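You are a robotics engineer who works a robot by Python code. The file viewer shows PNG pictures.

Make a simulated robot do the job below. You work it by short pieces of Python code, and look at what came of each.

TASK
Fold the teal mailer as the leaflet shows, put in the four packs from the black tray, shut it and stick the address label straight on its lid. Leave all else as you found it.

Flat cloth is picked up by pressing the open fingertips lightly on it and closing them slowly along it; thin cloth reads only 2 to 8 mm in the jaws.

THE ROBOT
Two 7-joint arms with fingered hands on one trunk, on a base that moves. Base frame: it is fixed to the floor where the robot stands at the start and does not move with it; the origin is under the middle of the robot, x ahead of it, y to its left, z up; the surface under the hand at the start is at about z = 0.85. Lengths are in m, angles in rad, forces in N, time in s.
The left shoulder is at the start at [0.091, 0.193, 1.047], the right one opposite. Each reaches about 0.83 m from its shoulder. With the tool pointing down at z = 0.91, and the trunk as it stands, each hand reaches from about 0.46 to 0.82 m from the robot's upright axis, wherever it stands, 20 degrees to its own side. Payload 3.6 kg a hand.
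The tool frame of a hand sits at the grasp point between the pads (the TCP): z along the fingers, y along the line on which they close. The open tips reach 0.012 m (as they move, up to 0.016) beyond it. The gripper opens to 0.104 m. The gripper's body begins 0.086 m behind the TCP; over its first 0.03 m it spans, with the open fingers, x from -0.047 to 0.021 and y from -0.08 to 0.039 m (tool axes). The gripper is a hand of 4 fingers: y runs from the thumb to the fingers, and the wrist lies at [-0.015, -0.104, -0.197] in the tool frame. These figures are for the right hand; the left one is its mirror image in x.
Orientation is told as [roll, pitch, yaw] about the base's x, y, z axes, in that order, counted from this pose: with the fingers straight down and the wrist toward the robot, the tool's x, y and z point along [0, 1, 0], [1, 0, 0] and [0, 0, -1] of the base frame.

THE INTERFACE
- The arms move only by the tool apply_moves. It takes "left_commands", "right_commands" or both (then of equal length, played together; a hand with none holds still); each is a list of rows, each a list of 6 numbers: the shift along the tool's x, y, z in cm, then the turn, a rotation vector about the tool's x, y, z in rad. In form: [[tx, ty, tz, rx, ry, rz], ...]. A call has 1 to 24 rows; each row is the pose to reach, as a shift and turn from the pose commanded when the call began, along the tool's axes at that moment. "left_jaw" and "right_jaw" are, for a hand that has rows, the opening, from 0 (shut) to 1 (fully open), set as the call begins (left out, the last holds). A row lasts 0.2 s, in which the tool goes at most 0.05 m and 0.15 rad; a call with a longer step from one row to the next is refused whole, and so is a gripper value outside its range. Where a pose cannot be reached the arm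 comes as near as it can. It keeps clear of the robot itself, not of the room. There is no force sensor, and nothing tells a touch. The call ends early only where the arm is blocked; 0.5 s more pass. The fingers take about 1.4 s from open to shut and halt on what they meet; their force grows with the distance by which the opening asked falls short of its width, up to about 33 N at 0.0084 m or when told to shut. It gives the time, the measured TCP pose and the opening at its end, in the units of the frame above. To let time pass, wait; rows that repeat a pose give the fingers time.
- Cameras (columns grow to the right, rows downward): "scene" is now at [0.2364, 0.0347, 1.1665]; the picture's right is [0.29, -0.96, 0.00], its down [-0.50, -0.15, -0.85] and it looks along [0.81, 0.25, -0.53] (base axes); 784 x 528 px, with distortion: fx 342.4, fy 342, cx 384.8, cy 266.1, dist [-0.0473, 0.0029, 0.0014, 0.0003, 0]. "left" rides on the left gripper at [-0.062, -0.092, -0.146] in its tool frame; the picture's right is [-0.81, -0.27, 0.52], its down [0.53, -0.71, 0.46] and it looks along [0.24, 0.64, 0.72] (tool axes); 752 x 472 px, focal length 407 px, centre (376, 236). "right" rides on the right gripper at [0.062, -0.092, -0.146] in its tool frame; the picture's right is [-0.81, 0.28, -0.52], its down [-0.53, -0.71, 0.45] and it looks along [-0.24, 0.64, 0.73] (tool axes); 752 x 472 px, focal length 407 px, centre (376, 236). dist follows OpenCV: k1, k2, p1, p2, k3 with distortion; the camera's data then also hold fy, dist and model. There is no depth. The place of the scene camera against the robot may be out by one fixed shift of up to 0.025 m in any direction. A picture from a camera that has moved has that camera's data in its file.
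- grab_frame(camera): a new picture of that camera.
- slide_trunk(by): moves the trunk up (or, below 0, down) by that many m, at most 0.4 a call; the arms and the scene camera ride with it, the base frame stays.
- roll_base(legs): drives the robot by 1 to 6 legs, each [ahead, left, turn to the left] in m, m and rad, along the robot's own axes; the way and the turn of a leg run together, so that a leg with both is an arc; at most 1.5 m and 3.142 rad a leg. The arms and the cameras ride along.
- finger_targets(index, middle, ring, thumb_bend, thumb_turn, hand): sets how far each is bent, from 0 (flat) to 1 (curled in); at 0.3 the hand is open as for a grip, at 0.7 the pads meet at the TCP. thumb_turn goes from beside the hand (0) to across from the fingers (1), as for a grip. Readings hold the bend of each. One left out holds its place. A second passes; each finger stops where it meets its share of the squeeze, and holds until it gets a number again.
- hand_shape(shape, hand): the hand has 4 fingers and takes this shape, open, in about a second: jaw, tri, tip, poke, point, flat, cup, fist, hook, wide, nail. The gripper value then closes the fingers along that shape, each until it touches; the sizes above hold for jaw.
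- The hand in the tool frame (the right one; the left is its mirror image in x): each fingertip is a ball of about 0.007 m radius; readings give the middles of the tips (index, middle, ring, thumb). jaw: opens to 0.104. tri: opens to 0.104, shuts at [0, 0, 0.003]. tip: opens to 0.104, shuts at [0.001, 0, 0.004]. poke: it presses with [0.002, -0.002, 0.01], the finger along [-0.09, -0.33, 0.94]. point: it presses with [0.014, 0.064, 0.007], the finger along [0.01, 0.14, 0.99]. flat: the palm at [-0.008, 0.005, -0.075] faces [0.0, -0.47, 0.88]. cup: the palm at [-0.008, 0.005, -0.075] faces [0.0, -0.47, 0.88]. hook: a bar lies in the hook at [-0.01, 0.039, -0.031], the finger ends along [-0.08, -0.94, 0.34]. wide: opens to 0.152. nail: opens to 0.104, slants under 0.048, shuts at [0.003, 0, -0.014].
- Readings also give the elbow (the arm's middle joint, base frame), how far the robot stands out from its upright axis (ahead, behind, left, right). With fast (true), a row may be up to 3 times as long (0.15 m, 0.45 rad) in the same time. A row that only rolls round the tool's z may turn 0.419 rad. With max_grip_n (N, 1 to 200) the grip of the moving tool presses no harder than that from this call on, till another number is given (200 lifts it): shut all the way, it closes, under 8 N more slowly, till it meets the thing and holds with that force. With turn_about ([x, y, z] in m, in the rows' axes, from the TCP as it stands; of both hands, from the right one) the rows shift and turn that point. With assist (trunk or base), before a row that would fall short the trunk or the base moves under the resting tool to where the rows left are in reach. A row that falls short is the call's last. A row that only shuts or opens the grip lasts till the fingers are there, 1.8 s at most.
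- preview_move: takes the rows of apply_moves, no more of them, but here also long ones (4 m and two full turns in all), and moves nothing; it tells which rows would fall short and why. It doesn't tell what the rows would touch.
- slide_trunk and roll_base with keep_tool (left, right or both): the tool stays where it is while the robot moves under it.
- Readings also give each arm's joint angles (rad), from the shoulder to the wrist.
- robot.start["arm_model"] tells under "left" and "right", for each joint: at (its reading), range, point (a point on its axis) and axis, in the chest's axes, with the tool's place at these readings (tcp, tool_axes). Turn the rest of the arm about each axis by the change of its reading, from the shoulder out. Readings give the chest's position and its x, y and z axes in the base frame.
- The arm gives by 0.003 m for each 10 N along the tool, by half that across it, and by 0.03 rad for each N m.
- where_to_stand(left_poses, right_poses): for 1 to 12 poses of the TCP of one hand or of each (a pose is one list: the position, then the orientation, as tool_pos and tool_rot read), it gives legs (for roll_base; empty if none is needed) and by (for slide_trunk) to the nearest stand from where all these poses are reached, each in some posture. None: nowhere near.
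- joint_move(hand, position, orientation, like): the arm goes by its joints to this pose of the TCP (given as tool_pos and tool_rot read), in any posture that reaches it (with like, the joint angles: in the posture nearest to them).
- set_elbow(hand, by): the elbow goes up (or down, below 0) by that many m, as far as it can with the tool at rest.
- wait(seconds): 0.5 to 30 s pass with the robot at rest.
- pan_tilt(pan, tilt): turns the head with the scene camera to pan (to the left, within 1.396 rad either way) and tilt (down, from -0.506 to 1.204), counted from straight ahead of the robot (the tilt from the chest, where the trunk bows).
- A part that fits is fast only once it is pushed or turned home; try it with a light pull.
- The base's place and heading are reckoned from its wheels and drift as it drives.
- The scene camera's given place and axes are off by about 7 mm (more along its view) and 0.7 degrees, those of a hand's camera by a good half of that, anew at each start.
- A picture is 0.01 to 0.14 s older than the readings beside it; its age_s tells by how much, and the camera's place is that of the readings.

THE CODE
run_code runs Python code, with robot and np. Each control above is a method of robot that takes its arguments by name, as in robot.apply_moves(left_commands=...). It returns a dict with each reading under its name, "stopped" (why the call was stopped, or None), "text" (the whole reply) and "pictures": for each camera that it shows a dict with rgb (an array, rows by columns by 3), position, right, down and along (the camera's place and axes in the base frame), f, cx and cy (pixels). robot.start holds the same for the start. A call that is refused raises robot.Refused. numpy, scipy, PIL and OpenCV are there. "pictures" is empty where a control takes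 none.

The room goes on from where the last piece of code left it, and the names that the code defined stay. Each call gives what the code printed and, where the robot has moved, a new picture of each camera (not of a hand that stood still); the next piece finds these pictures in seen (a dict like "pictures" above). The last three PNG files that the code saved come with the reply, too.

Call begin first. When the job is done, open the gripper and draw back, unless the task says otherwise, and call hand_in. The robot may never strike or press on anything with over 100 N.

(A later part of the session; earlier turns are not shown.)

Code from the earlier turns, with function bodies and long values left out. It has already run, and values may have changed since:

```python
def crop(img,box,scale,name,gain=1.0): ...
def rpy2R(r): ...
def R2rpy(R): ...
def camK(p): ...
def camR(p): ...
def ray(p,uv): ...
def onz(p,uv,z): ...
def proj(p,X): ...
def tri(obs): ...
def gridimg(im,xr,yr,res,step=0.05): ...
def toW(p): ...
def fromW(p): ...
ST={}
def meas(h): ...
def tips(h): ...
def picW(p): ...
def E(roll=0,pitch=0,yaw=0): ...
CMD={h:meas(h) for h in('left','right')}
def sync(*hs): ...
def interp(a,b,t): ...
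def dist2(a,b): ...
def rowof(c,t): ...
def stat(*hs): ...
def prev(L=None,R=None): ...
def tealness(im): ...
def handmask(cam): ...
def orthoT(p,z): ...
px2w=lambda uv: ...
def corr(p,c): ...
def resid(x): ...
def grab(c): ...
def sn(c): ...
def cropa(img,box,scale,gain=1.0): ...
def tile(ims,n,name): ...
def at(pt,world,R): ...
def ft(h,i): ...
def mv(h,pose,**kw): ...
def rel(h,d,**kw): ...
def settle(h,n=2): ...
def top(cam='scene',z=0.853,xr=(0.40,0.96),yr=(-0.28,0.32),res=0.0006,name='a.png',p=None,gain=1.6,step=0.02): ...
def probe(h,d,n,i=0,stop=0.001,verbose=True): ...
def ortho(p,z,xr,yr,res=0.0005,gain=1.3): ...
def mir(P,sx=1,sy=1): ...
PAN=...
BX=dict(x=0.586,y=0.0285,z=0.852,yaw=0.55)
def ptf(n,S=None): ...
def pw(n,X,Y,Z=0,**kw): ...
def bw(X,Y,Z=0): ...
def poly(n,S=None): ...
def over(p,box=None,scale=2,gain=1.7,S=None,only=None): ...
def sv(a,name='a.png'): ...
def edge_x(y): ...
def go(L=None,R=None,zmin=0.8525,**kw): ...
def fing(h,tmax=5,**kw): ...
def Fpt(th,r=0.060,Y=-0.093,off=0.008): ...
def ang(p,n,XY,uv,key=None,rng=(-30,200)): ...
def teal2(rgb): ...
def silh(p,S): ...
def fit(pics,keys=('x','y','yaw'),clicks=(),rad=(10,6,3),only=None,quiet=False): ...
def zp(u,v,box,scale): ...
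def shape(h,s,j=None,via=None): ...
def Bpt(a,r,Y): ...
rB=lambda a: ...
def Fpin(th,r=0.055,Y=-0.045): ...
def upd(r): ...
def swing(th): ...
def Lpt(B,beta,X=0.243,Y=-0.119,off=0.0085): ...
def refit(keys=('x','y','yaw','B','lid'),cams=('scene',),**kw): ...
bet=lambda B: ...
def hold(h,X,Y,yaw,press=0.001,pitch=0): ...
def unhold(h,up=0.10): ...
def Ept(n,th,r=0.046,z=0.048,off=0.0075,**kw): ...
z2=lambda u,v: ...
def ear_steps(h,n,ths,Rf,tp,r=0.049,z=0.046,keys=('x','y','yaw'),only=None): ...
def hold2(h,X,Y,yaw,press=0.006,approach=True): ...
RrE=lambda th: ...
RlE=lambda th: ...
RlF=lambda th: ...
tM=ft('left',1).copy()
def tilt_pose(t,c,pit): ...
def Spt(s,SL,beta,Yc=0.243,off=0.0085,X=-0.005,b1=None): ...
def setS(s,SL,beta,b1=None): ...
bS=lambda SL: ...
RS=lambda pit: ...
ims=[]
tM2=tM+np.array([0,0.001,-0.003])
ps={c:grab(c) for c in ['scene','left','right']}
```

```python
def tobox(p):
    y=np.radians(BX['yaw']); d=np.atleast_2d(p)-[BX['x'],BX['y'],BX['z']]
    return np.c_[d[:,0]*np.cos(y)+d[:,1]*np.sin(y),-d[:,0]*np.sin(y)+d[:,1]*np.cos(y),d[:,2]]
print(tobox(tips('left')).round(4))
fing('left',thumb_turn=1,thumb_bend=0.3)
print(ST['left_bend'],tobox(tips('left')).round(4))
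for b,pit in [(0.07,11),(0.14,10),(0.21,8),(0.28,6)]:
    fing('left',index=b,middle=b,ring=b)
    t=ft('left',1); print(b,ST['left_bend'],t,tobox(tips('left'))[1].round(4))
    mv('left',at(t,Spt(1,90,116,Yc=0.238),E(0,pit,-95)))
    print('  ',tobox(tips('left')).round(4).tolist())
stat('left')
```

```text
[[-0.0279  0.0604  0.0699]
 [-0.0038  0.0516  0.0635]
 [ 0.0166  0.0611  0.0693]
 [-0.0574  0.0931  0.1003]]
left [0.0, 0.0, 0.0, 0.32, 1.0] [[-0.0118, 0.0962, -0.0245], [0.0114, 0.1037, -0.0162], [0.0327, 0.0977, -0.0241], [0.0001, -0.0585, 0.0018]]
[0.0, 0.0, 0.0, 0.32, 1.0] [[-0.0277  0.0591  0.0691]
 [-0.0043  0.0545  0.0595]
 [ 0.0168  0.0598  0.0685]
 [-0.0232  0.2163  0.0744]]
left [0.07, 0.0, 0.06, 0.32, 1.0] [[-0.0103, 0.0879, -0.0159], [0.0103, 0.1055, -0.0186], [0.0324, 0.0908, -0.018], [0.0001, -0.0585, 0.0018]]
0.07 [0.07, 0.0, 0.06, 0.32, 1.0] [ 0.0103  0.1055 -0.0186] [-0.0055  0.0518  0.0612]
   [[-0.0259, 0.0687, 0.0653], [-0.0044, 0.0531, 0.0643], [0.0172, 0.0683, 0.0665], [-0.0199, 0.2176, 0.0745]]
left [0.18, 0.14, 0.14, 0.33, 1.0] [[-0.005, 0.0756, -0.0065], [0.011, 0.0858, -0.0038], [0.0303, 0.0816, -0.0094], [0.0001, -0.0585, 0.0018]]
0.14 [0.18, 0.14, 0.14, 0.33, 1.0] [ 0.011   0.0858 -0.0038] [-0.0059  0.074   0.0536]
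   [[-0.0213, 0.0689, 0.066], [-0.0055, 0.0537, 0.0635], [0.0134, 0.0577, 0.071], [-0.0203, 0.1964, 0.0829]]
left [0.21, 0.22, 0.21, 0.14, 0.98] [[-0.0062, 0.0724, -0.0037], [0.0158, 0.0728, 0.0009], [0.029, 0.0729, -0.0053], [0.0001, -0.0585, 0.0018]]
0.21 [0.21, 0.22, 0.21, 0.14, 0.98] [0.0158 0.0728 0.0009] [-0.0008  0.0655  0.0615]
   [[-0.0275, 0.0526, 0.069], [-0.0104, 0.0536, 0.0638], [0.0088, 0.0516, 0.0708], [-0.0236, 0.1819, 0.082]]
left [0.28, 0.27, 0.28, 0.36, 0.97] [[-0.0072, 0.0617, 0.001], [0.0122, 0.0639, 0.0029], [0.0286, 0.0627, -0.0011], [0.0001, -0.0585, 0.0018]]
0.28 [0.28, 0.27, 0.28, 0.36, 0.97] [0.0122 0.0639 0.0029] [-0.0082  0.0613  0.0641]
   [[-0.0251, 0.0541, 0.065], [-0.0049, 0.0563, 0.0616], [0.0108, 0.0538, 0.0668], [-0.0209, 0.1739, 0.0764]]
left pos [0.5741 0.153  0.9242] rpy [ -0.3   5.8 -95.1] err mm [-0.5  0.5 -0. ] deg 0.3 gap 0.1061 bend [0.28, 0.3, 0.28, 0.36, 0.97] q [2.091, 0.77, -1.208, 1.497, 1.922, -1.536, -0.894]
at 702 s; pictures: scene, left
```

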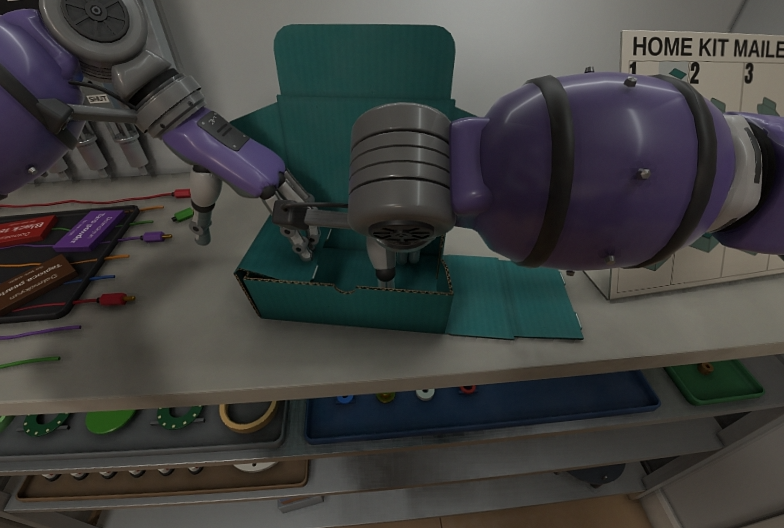

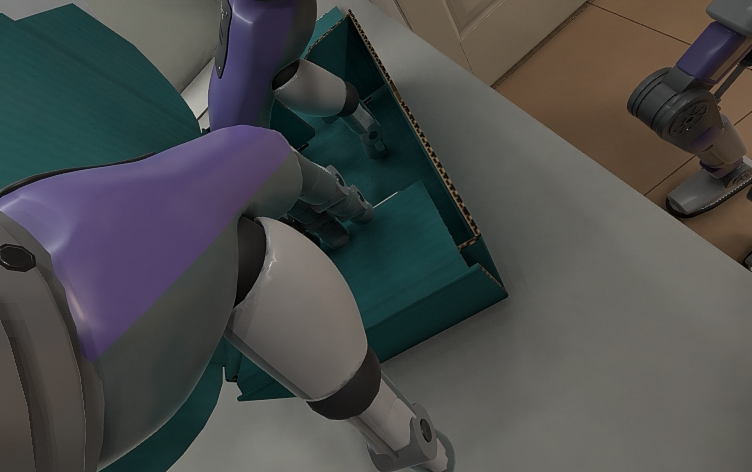

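```python
shape('left','jaw')
def pinchpose(h,F,T,X=-0.005,s=1):
    # F,T: (Y,Z) of finger/thumb tip centres in box coords (|Y|), side s
    F=np.array(F);T=np.array(T); d=np.linalg.norm(F-T); o=max(0,(d/2-0.0075)/0.052)
    pit=np.degrees(np.arctan2(T[1]-F[1],T[0]-F[0])); m=(F+T)/2
    R=E(0,pit,BX['yaw']-90*s); tp=np.array([0.011 if h=='left' else -0.011,0,0.003])
    return at(tp,bw(X,s*m[0],m[1]),R),o
def pstep(h,F,T,X=-0.005,s=1,v=0.008,dj=0,**kw):
    P,o=pinchpose(h,F,T,X,s); o=float(np.clip(o+dj,0,1))
    if h=='left': go(L=P,lj=o,v=v,w=0.06,**kw)
    else: go(R=P,rj=o,v=v,w=0.06,**kw)
    print('o %.2f'%o,'gap',ST[h+'_opening'] if h+'_opening' in ST else '',tobox(tips(h)).round(4).tolist())
print([k for k in ST if k.startswith('left')])
pstep('left',(0.058,0.060),(0.160,0.062))
pstep('left',(0.060,0.058),(0.143,0.054))
pstep('left',(0.061,0.056),(0.126,0.050))
stat('left')
p=grab('right'); sv(p['rgb'],'r.png')
```

```text
left jaw [0.31, 0.3, 0.3, 0.35, 0.97] [[-0.0062, 0.0579, 0.0029], [0.0113, 0.0591, 0.0046], [0.0275, 0.0595, -0.0001], [0.0001, -0.0585, 0.0018]]
['left_tool_pos', 'left_tool_rot', 'left_finger_gap', 'left_shape', 'left_bend', 'left_fingertips', 'left_joint angles', 'left_elbow', "left joints allow a turn about the tool's z of", 'left hand out of reach, approached as far as the arm can']
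o 0.84 gap  [[-0.0218, 0.0606, 0.0613], [-0.0038, 0.0572, 0.0603], [0.0113, 0.0587, 0.0655], [-0.0155, 0.1541, 0.063]]
o 0.65 gap  [[-0.022, 0.0621, 0.0577], [-0.0052, 0.0586, 0.0605], [0.0115, 0.0609, 0.0628], [-0.0167, 0.1412, 0.0551]]
o 0.48 gap  [[-0.0222, 0.0628, 0.0576], [-0.0064, 0.0616, 0.0578], [0.0113, 0.0601, 0.0628], [-0.0165, 0.126, 0.0525]]
left pos [0.5746 0.1301 0.9108] rpy [  0.2  -5.4 -96.5] err mm [-0.5 -0.9  2.8] deg 0.3 gap 0.0497 bend [0.52, 0.52, 0.5, 0.51, 1.0] q [1.97, 0.782, -1.134, 1.478, 2.021, -1.436, -0.997]
at 706 s; pictures: scene, left, r.png
```

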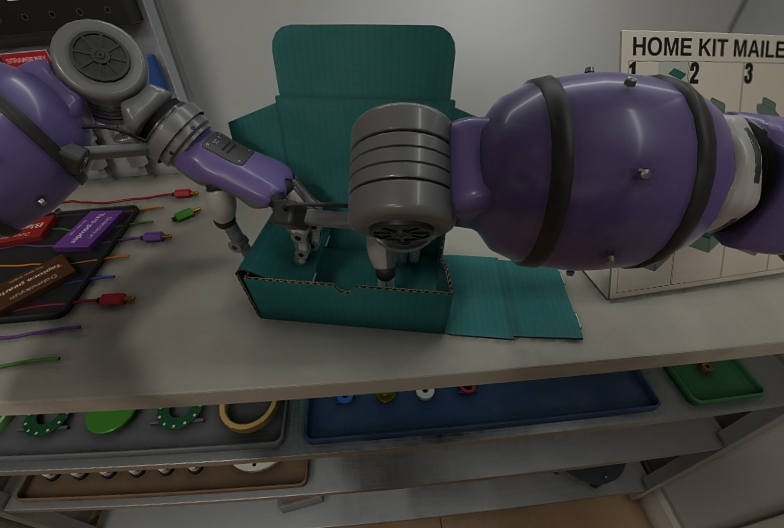

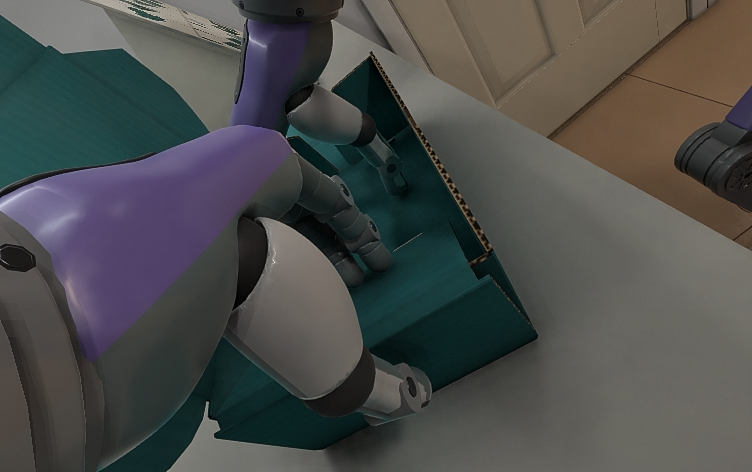

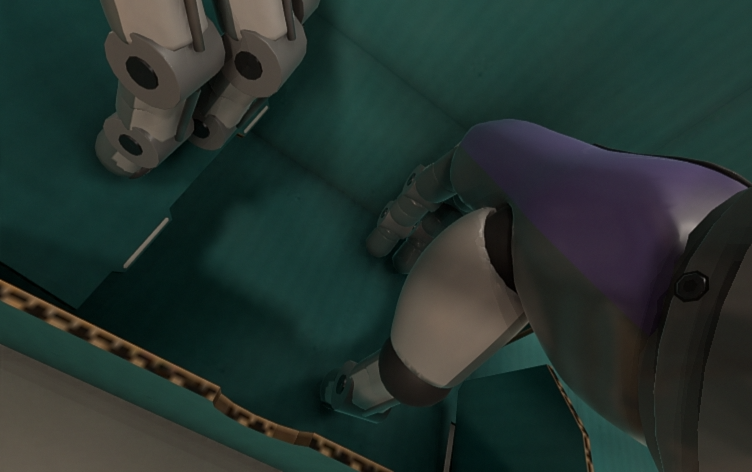

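```python
print(PAN['eFL'],PAN['eBL'])
pstep('left',(0.058,0.063),(0.121,0.056))
pstep('left',(0.054,0.063),(0.114,0.056))
stat('left','right')
p=grab('right'); sv(p['rgb'],'r.png')
p=grab('left'); sv(cropa(p['rgb'],(300,130,600,400),3,1.8),'l.png')
```

```text
('F', (0, 0.1048), (1, 0), [(-0.0697, 0.1048), (-0.0697, 0.163), (-0.0735, 0.1668), (-0.1218, 0.1668), (-0.135, 0.142), (-0.1378, 0.1048)]) ('B', (0, 0.1048), (1, 0), [(0.0697, 0.1048), (0.0697, 0.163), (0.0735, 0.1668), (0.1218, 0.1668), (0.135, 0.142), (0.1378, 0.1048)])
o 0.47 gap  [[-0.0224, 0.0585, 0.063], [-0.0053, 0.0603, 0.0634], [0.0109, 0.0585, 0.0668], [-0.0162, 0.1226, 0.0565]]
o 0.44 gap  [[-0.0232, 0.0592, 0.0634], [-0.005, 0.0566, 0.0638], [0.0103, 0.0608, 0.0676], [-0.0169, 0.1154, 0.0574]]
left pos [0.5736 0.1234 0.9161] rpy [ -0.2  -6.8 -96.4] err mm [-0.4  1.8  1.6] deg 0.3 gap 0.0437 bend [0.55, 0.53, 0.57, 0.53, 1.0] q [1.984, 0.778, -1.15, 1.48, 2.051, -1.417, -0.99]
right pos [ 0.5804 -0.0016  0.8645] rpy [ 0.3 -0.7 -6.6] err mm [1.3 0.2 7.7] deg 0.9 gap 0.0612 bend [0.47, 0.47, 0.47, 0.46, 1.0] q [2.227, 0.415, -1.63, 1.915, 0.941, -1.55, 1.637]
at 708 s; pictures: scene, left, r.png, l.png
```

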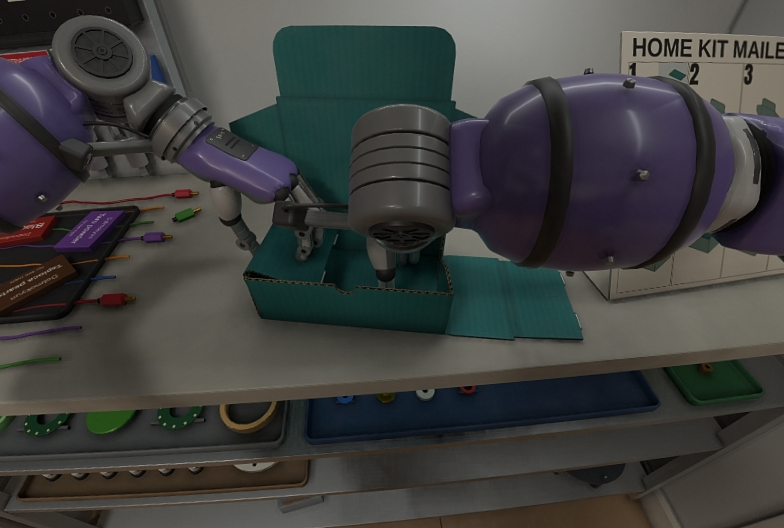

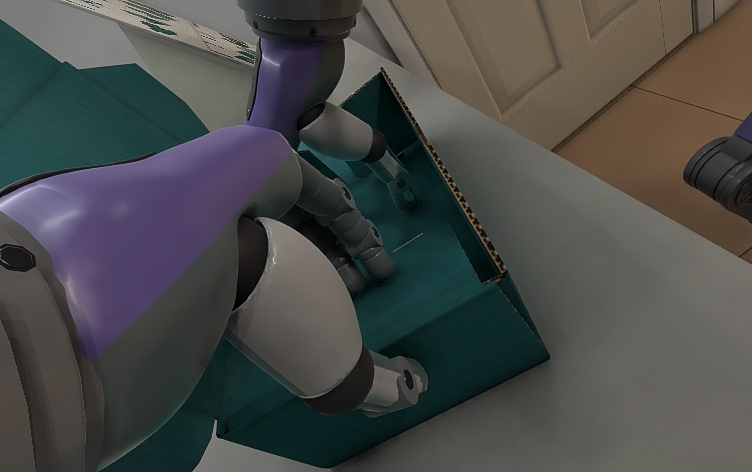

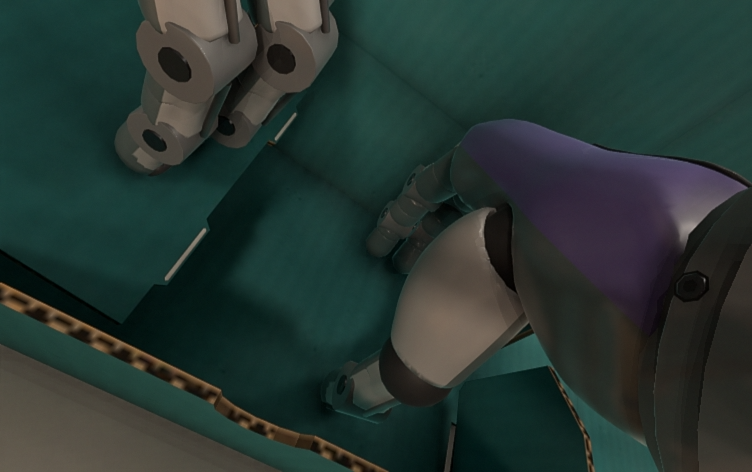

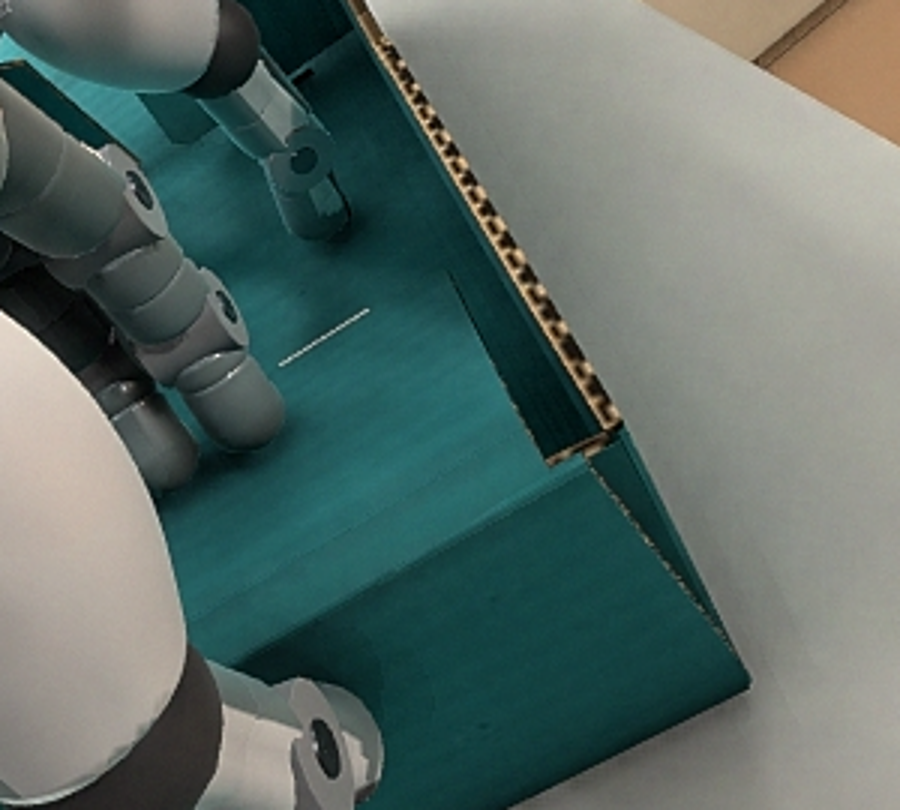

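```python
for F,T in [((0.057,0.057),(0.1145,0.054)),((0.059,0.051),(0.1145,0.050)),((0.062,0.045),(0.1145,0.046)),((0.067,0.039),(0.1145,0.041))]:
    pstep('left',F,T,X=0.0); e=(meas('left')[0]-CMD['left'][0])*1000; print('lag',e.round(1))
    if np.linalg.norm(e)>5: break
p=grab('right'); sv(p['rgb'],'r.png')
p=grab('left'); sv(cropa(p['rgb'],(300,130,600,400),3,1.8),'l.png')
```

```text
o 0.41 gap  [[-0.0178, 0.0604, 0.059], [-0.0003, 0.059, 0.0586], [0.0159, 0.0631, 0.0614], [-0.0117, 0.1181, 0.0551]]
lag [-0.2  0.7  1.9]
o 0.39 gap  [[-0.0172, 0.0639, 0.0523], [-0.0002, 0.0627, 0.0532], [0.015, 0.0653, 0.0564], [-0.0122, 0.1154, 0.0518]]
lag [-0.4  2.1  2.1]
o 0.36 gap  [[-0.0169, 0.066, 0.0476], [0.0002, 0.0635, 0.047], [0.0169, 0.0684, 0.0511], [-0.0103, 0.1156, 0.0492]]
lag [0.2 1.6 3.1]
o 0.31 gap  [[-0.0164, 0.0796, 0.0426], [0.0003, 0.0766, 0.0426], [0.0172, 0.0786, 0.0459], [-0.0104, 0.1143, 0.0449]]
lag [1.2 5.3 2.2]
at 711 s; pictures: scene, left, r.png, l.png
```

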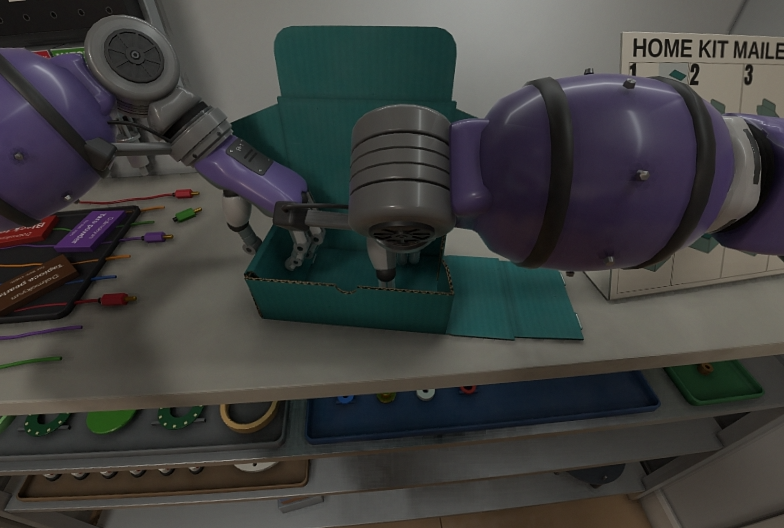

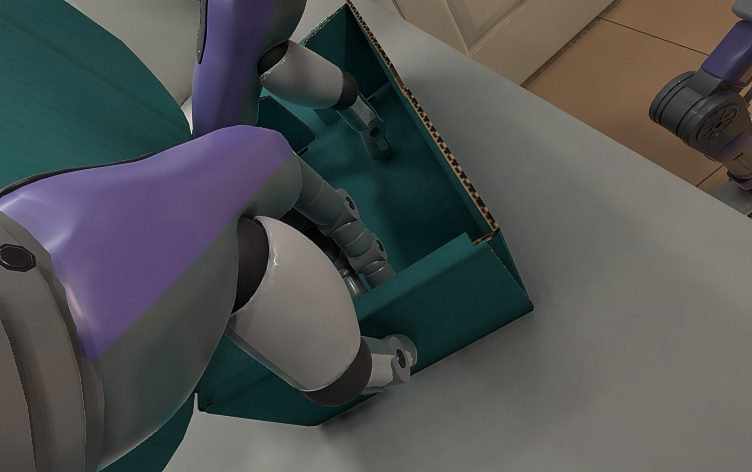

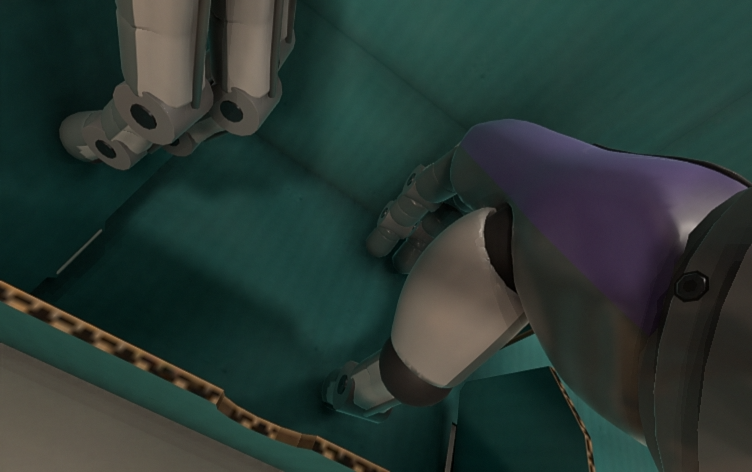

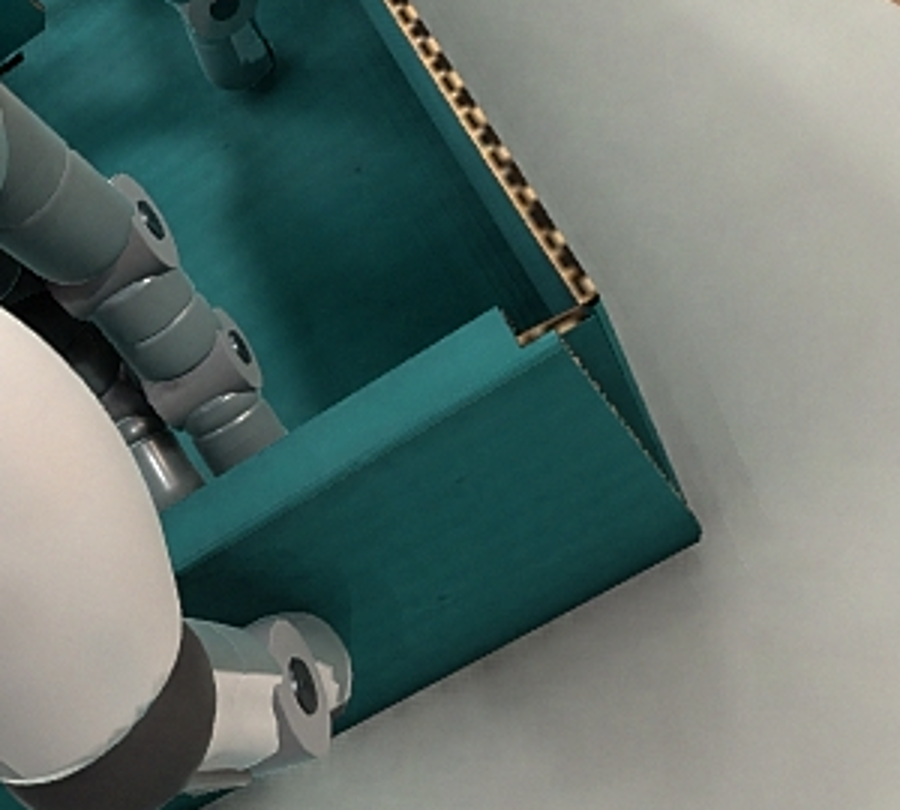

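```python
for F,T in [((0.074,0.036),(0.118,0.037)),((0.078,0.031),(0.117,0.031)),((0.083,0.027),(0.116,0.027))]:
    pstep('left',F,T,X=0.0); e=(meas('left')[0]-CMD['left'][0])*1000; print('lag',e.round(1))
    if np.linalg.norm(e)>7: break
p=grab('right'); sv(p['rgb'],'r.png')
p=grab('left'); sv(cropa(p['rgb'],(300,130,600,400),3,1.8),'l.png')
```

```text
o 0.28 gap  [[-0.0162, 0.0796, 0.0385], [0.0013, 0.0781, 0.0383], [0.0175, 0.0786, 0.0417], [-0.0107, 0.117, 0.0396]]
lag [0.9 0.1 1.3]
o 0.23 gap  [[-0.0171, 0.0837, 0.0342], [0.0, 0.0834, 0.0349], [0.0171, 0.0845, 0.0385], [-0.0115, 0.1158, 0.0364]]
lag [0.5 3.  3.5]
o 0.17 gap  [[-0.0157, 0.0857, 0.035], [0.0009, 0.0856, 0.036], [0.0177, 0.0855, 0.038], [-0.0101, 0.1154, 0.0354]]
lag [1.1 0.9 7.9]
at 713 s; pictures: scene, left, r.png, l.png
```

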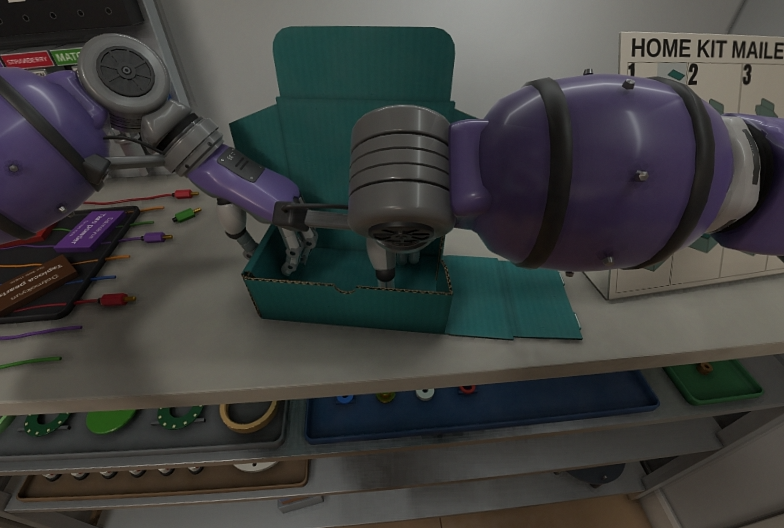

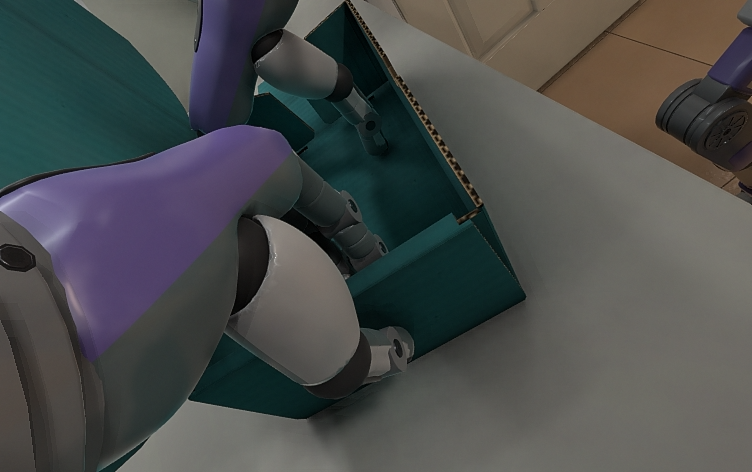

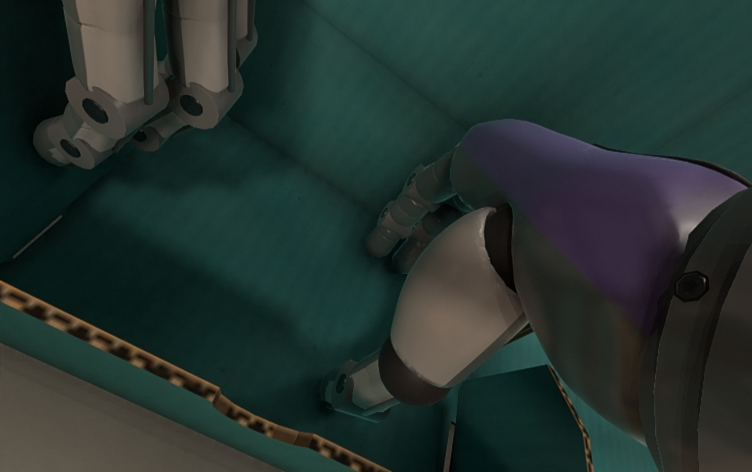

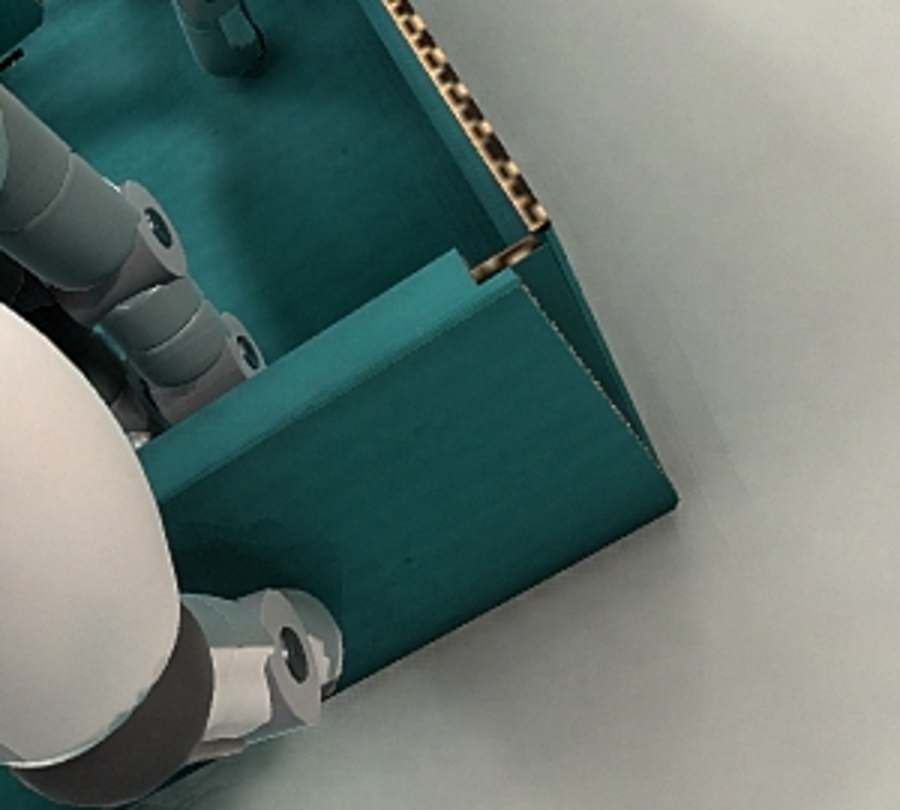

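```python
pstep('left',(0.085,0.034),(0.116,0.034),X=0.0); print('lag',((meas('left')[0]-CMD['left'][0])*1000).round(1))
pstep('left',(0.090,0.034),(0.1155,0.034),X=0.0,max_grip_n=18); print('lag',((meas('left')[0]-CMD['left'][0])*1000).round(1))
p=grab('right'); sv(cropa(p['rgb'],(0,60,300,330),3,2.8),'r0.png')
pstep('left',(0.093,0.034),(0.1155,0.034),X=0.0,dj=-0.07,hold=3); print('lag',((meas('left')[0]-CMD['left'][0])*1000).round(1))
stat('left')
p=grab('right'); sv(cropa(p['rgb'],(0,60,300,330),3,2.8),'r.png')
p=grab('left'); sv(cropa(p['rgb'],(300,130,600,400),3,1.8),'l.png')
```

```text
o 0.15 gap  [[-0.0181, 0.0867, 0.0353], [-0.0014, 0.0861, 0.0355], [0.0157, 0.0876, 0.039], [-0.0125, 0.1164, 0.0359]]
lag [-1.2  1.2  1.3]
o 0.10 gap  [[-0.0162, 0.0883, 0.0354], [0.0001, 0.0891, 0.0358], [0.0162, 0.0889, 0.0376], [-0.0107, 0.1178, 0.0356]]
lag [0.6 0.3 1.3]
o 0.00 gap  [[-0.0168, 0.0915, 0.0367], [-0.0001, 0.0903, 0.0369], [0.0161, 0.0901, 0.0387], [-0.0105, 0.1177, 0.037]]
lag [0.4 0.  2.4]
left pos [0.5816 0.1408 0.8914] rpy [  0.1  -0.3 -96.5] err mm [0.4 0.  2.4] deg 0.3 gap 0.0166 bend [0.66, 0.66, 0.65, 0.64, 1.0] q [1.984, 0.764, -1.185, 1.459, 1.951, -1.45, -1.0]
at 716 s; pictures: scene, left, r0.png, r.png, l.png
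```

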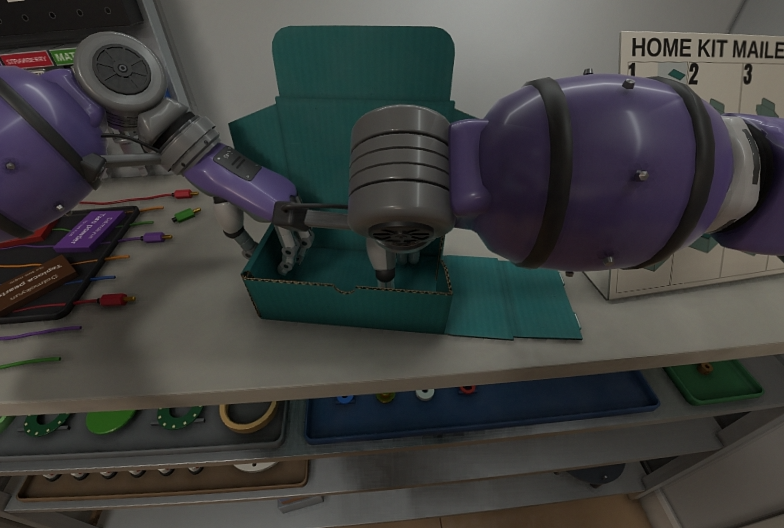

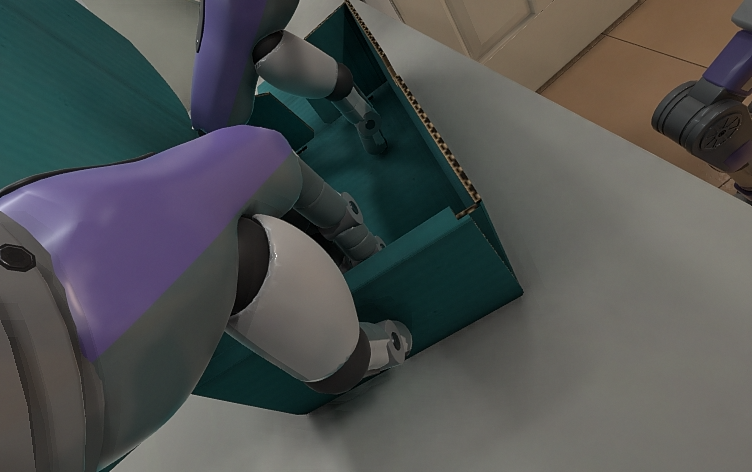

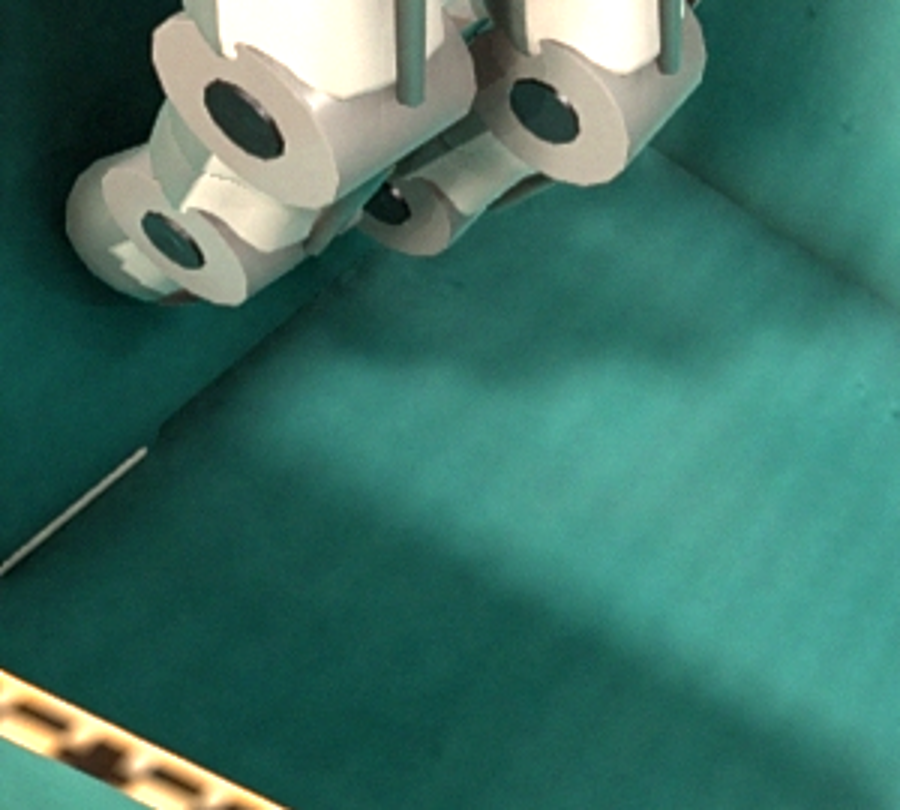

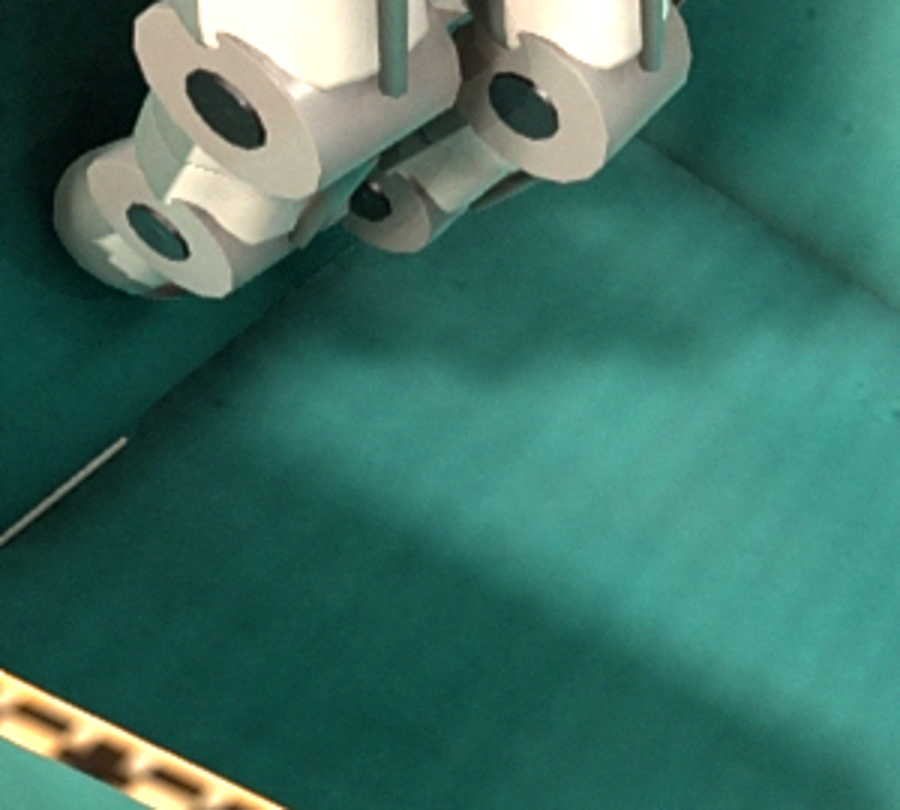

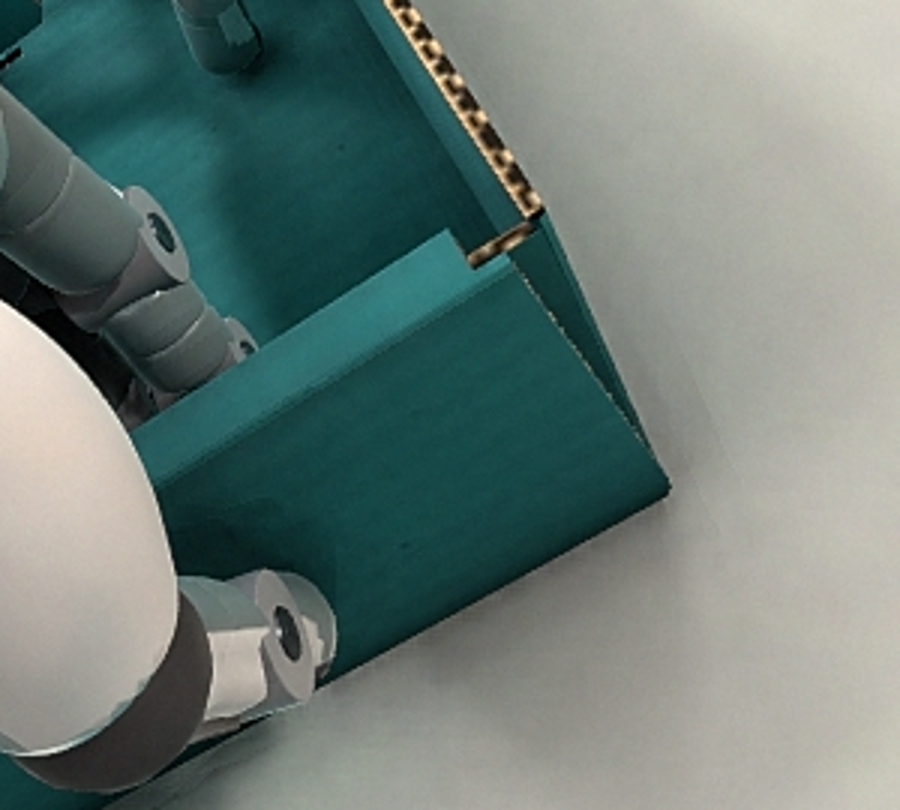

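```python
p=grab('right')
uv=np.array([125/3,60+438/3]); print(tobox(onz(p,uv,0.8535)))
go(L=(None,None),lj=0,max_grip_n=200,hold=5); stat('left'); print(tobox(tips('left')).round(4))
p=grab('right'); sv(cropa(p['rgb'],(0,120,200,300),4,2.8),'r.png')
p=grab('left'); sv(cropa(p['rgb'],(300,130,600,400),3,1.8),'l.png')
```

```text
[[-0.0242  0.0899  0.0015]]
left pos [0.582  0.143  0.8892] rpy [  0.   -0.2 -96.5] err mm [0.8 2.2 0.2] deg 0.2 gap 0.0099 bend [0.7, 0.7, 0.69, 0.66, 1.0] q [1.984, 0.766, -1.187, 1.459, 1.951, -1.454, -1.002]
[[-0.0184  0.0972  0.0341]
 [ 0.0012  0.0967  0.0359]
 [ 0.0154  0.0958  0.0379]
 [-0.0107  0.1152  0.036 ]]
at 717 s; pictures: scene, left, r.png, l.png
```

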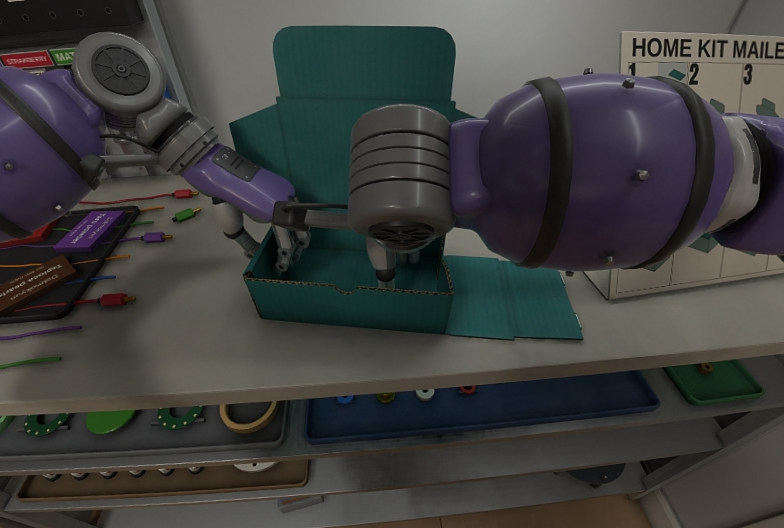

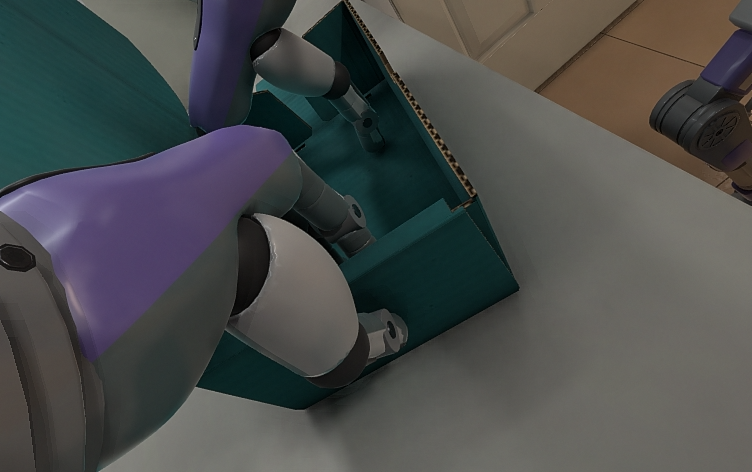

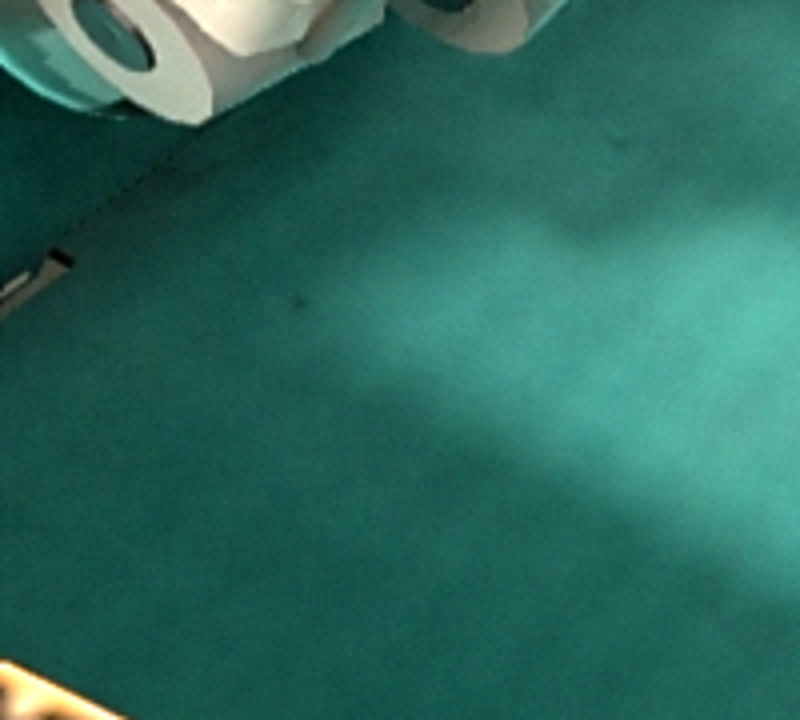

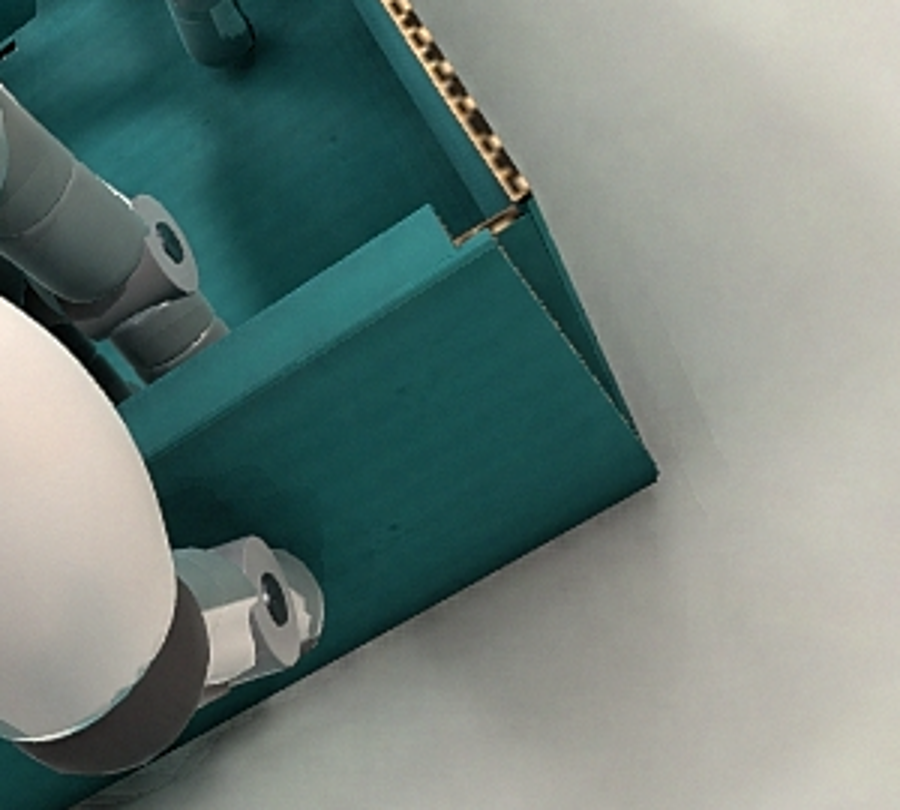

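```python
ims=[]
for o in (0.12,0.22,0.4):
    go(L=(None,None),lj=o,hold=3); print(o,ST['left_finger_gap'],tobox(tips('left')).round(4).tolist())
    p=grab('right'); ims.append(cropa(p['rgb'],(0,100,200,280),3,2.8))
tile(ims,3,'r.png')
rel('left',[0,0,0.09],v=0.02)
```

```text
0.12 0.0126 [[-0.0165, 0.0952, 0.0349], [0.0014, 0.0938, 0.0353], [0.0165, 0.0934, 0.0374], [-0.0108, 0.1149, 0.0359]]
0.22 0.0225 [[-0.0164, 0.0864, 0.0338], [0.0014, 0.0853, 0.035], [0.018, 0.0849, 0.0375], [-0.0099, 0.1231, 0.0346]]
0.4 0.0422 [[-0.0163, 0.075, 0.0339], [0.0003, 0.0763, 0.0341], [0.0171, 0.0767, 0.0378], [-0.0091, 0.1336, 0.035]]
at 723 s; pictures: scene, left, r.png
```

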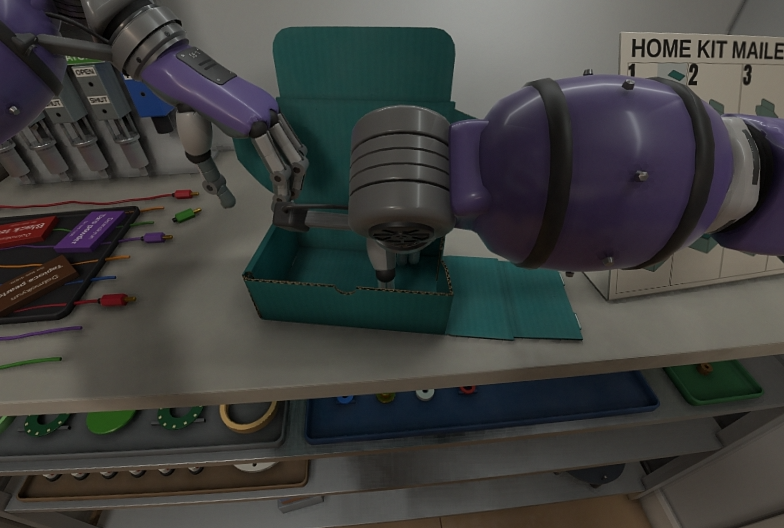

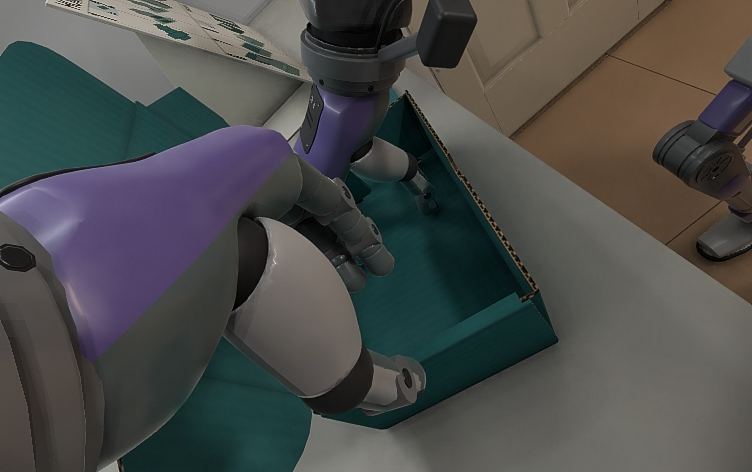

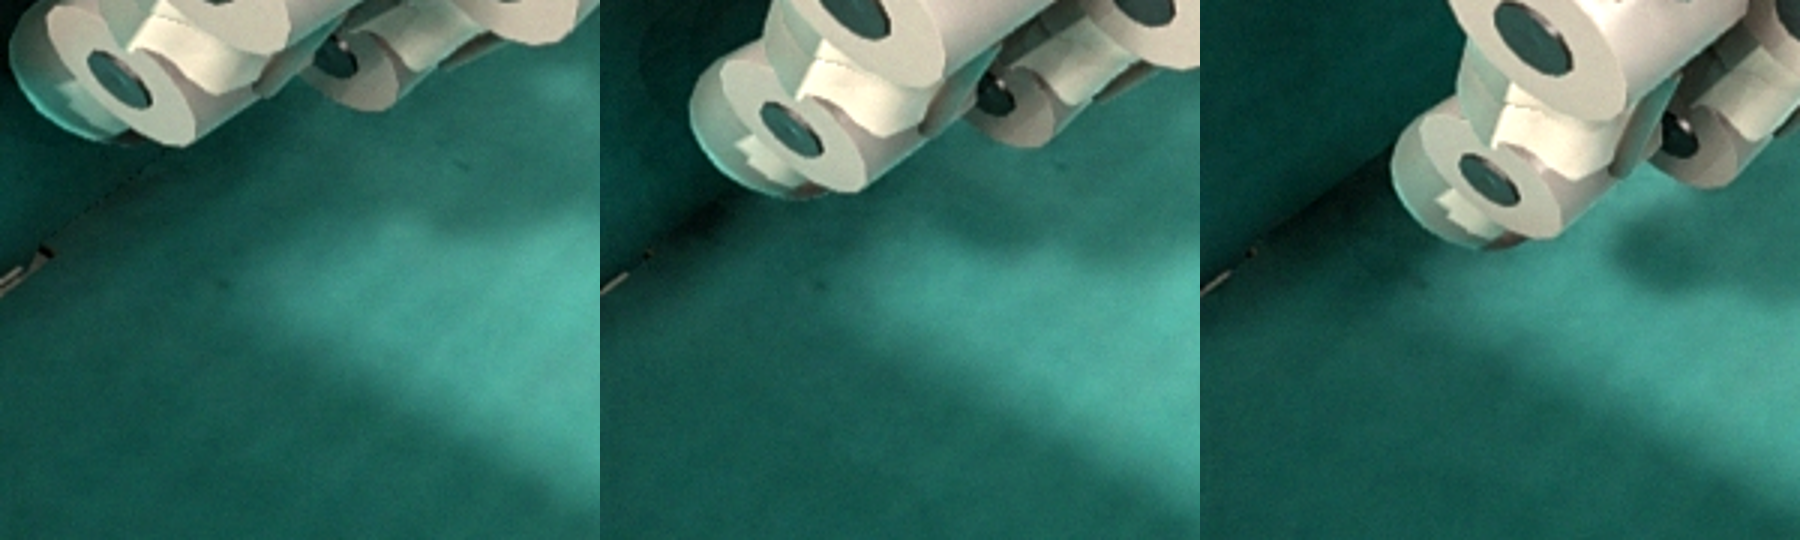

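```python
unhold('right',0.11)
rel('left',[0,0.06,0.03],v=0.03)
setS(1,90,180); BX['pL']=90;BX['IL']=90
ps=refit(('x','y','yaw','B','lid','F'),('scene','right','left'))
sv(over(ps[0],(200,0,620,360),2.4),'s.png')
sv(cropa(ps[1]['rgb'],(60,60,420,400),2.6,2.6),'r.png')
```

```text
fit {'x': 0.5798, 'y': 0.0369, 'yaw': -6.6, 'B': 84.7, 'lid': 0.6, 'F': 86.5} n 609 med px 0.61
at 727 s; pictures: scene, right, left, s.png, r.png
```

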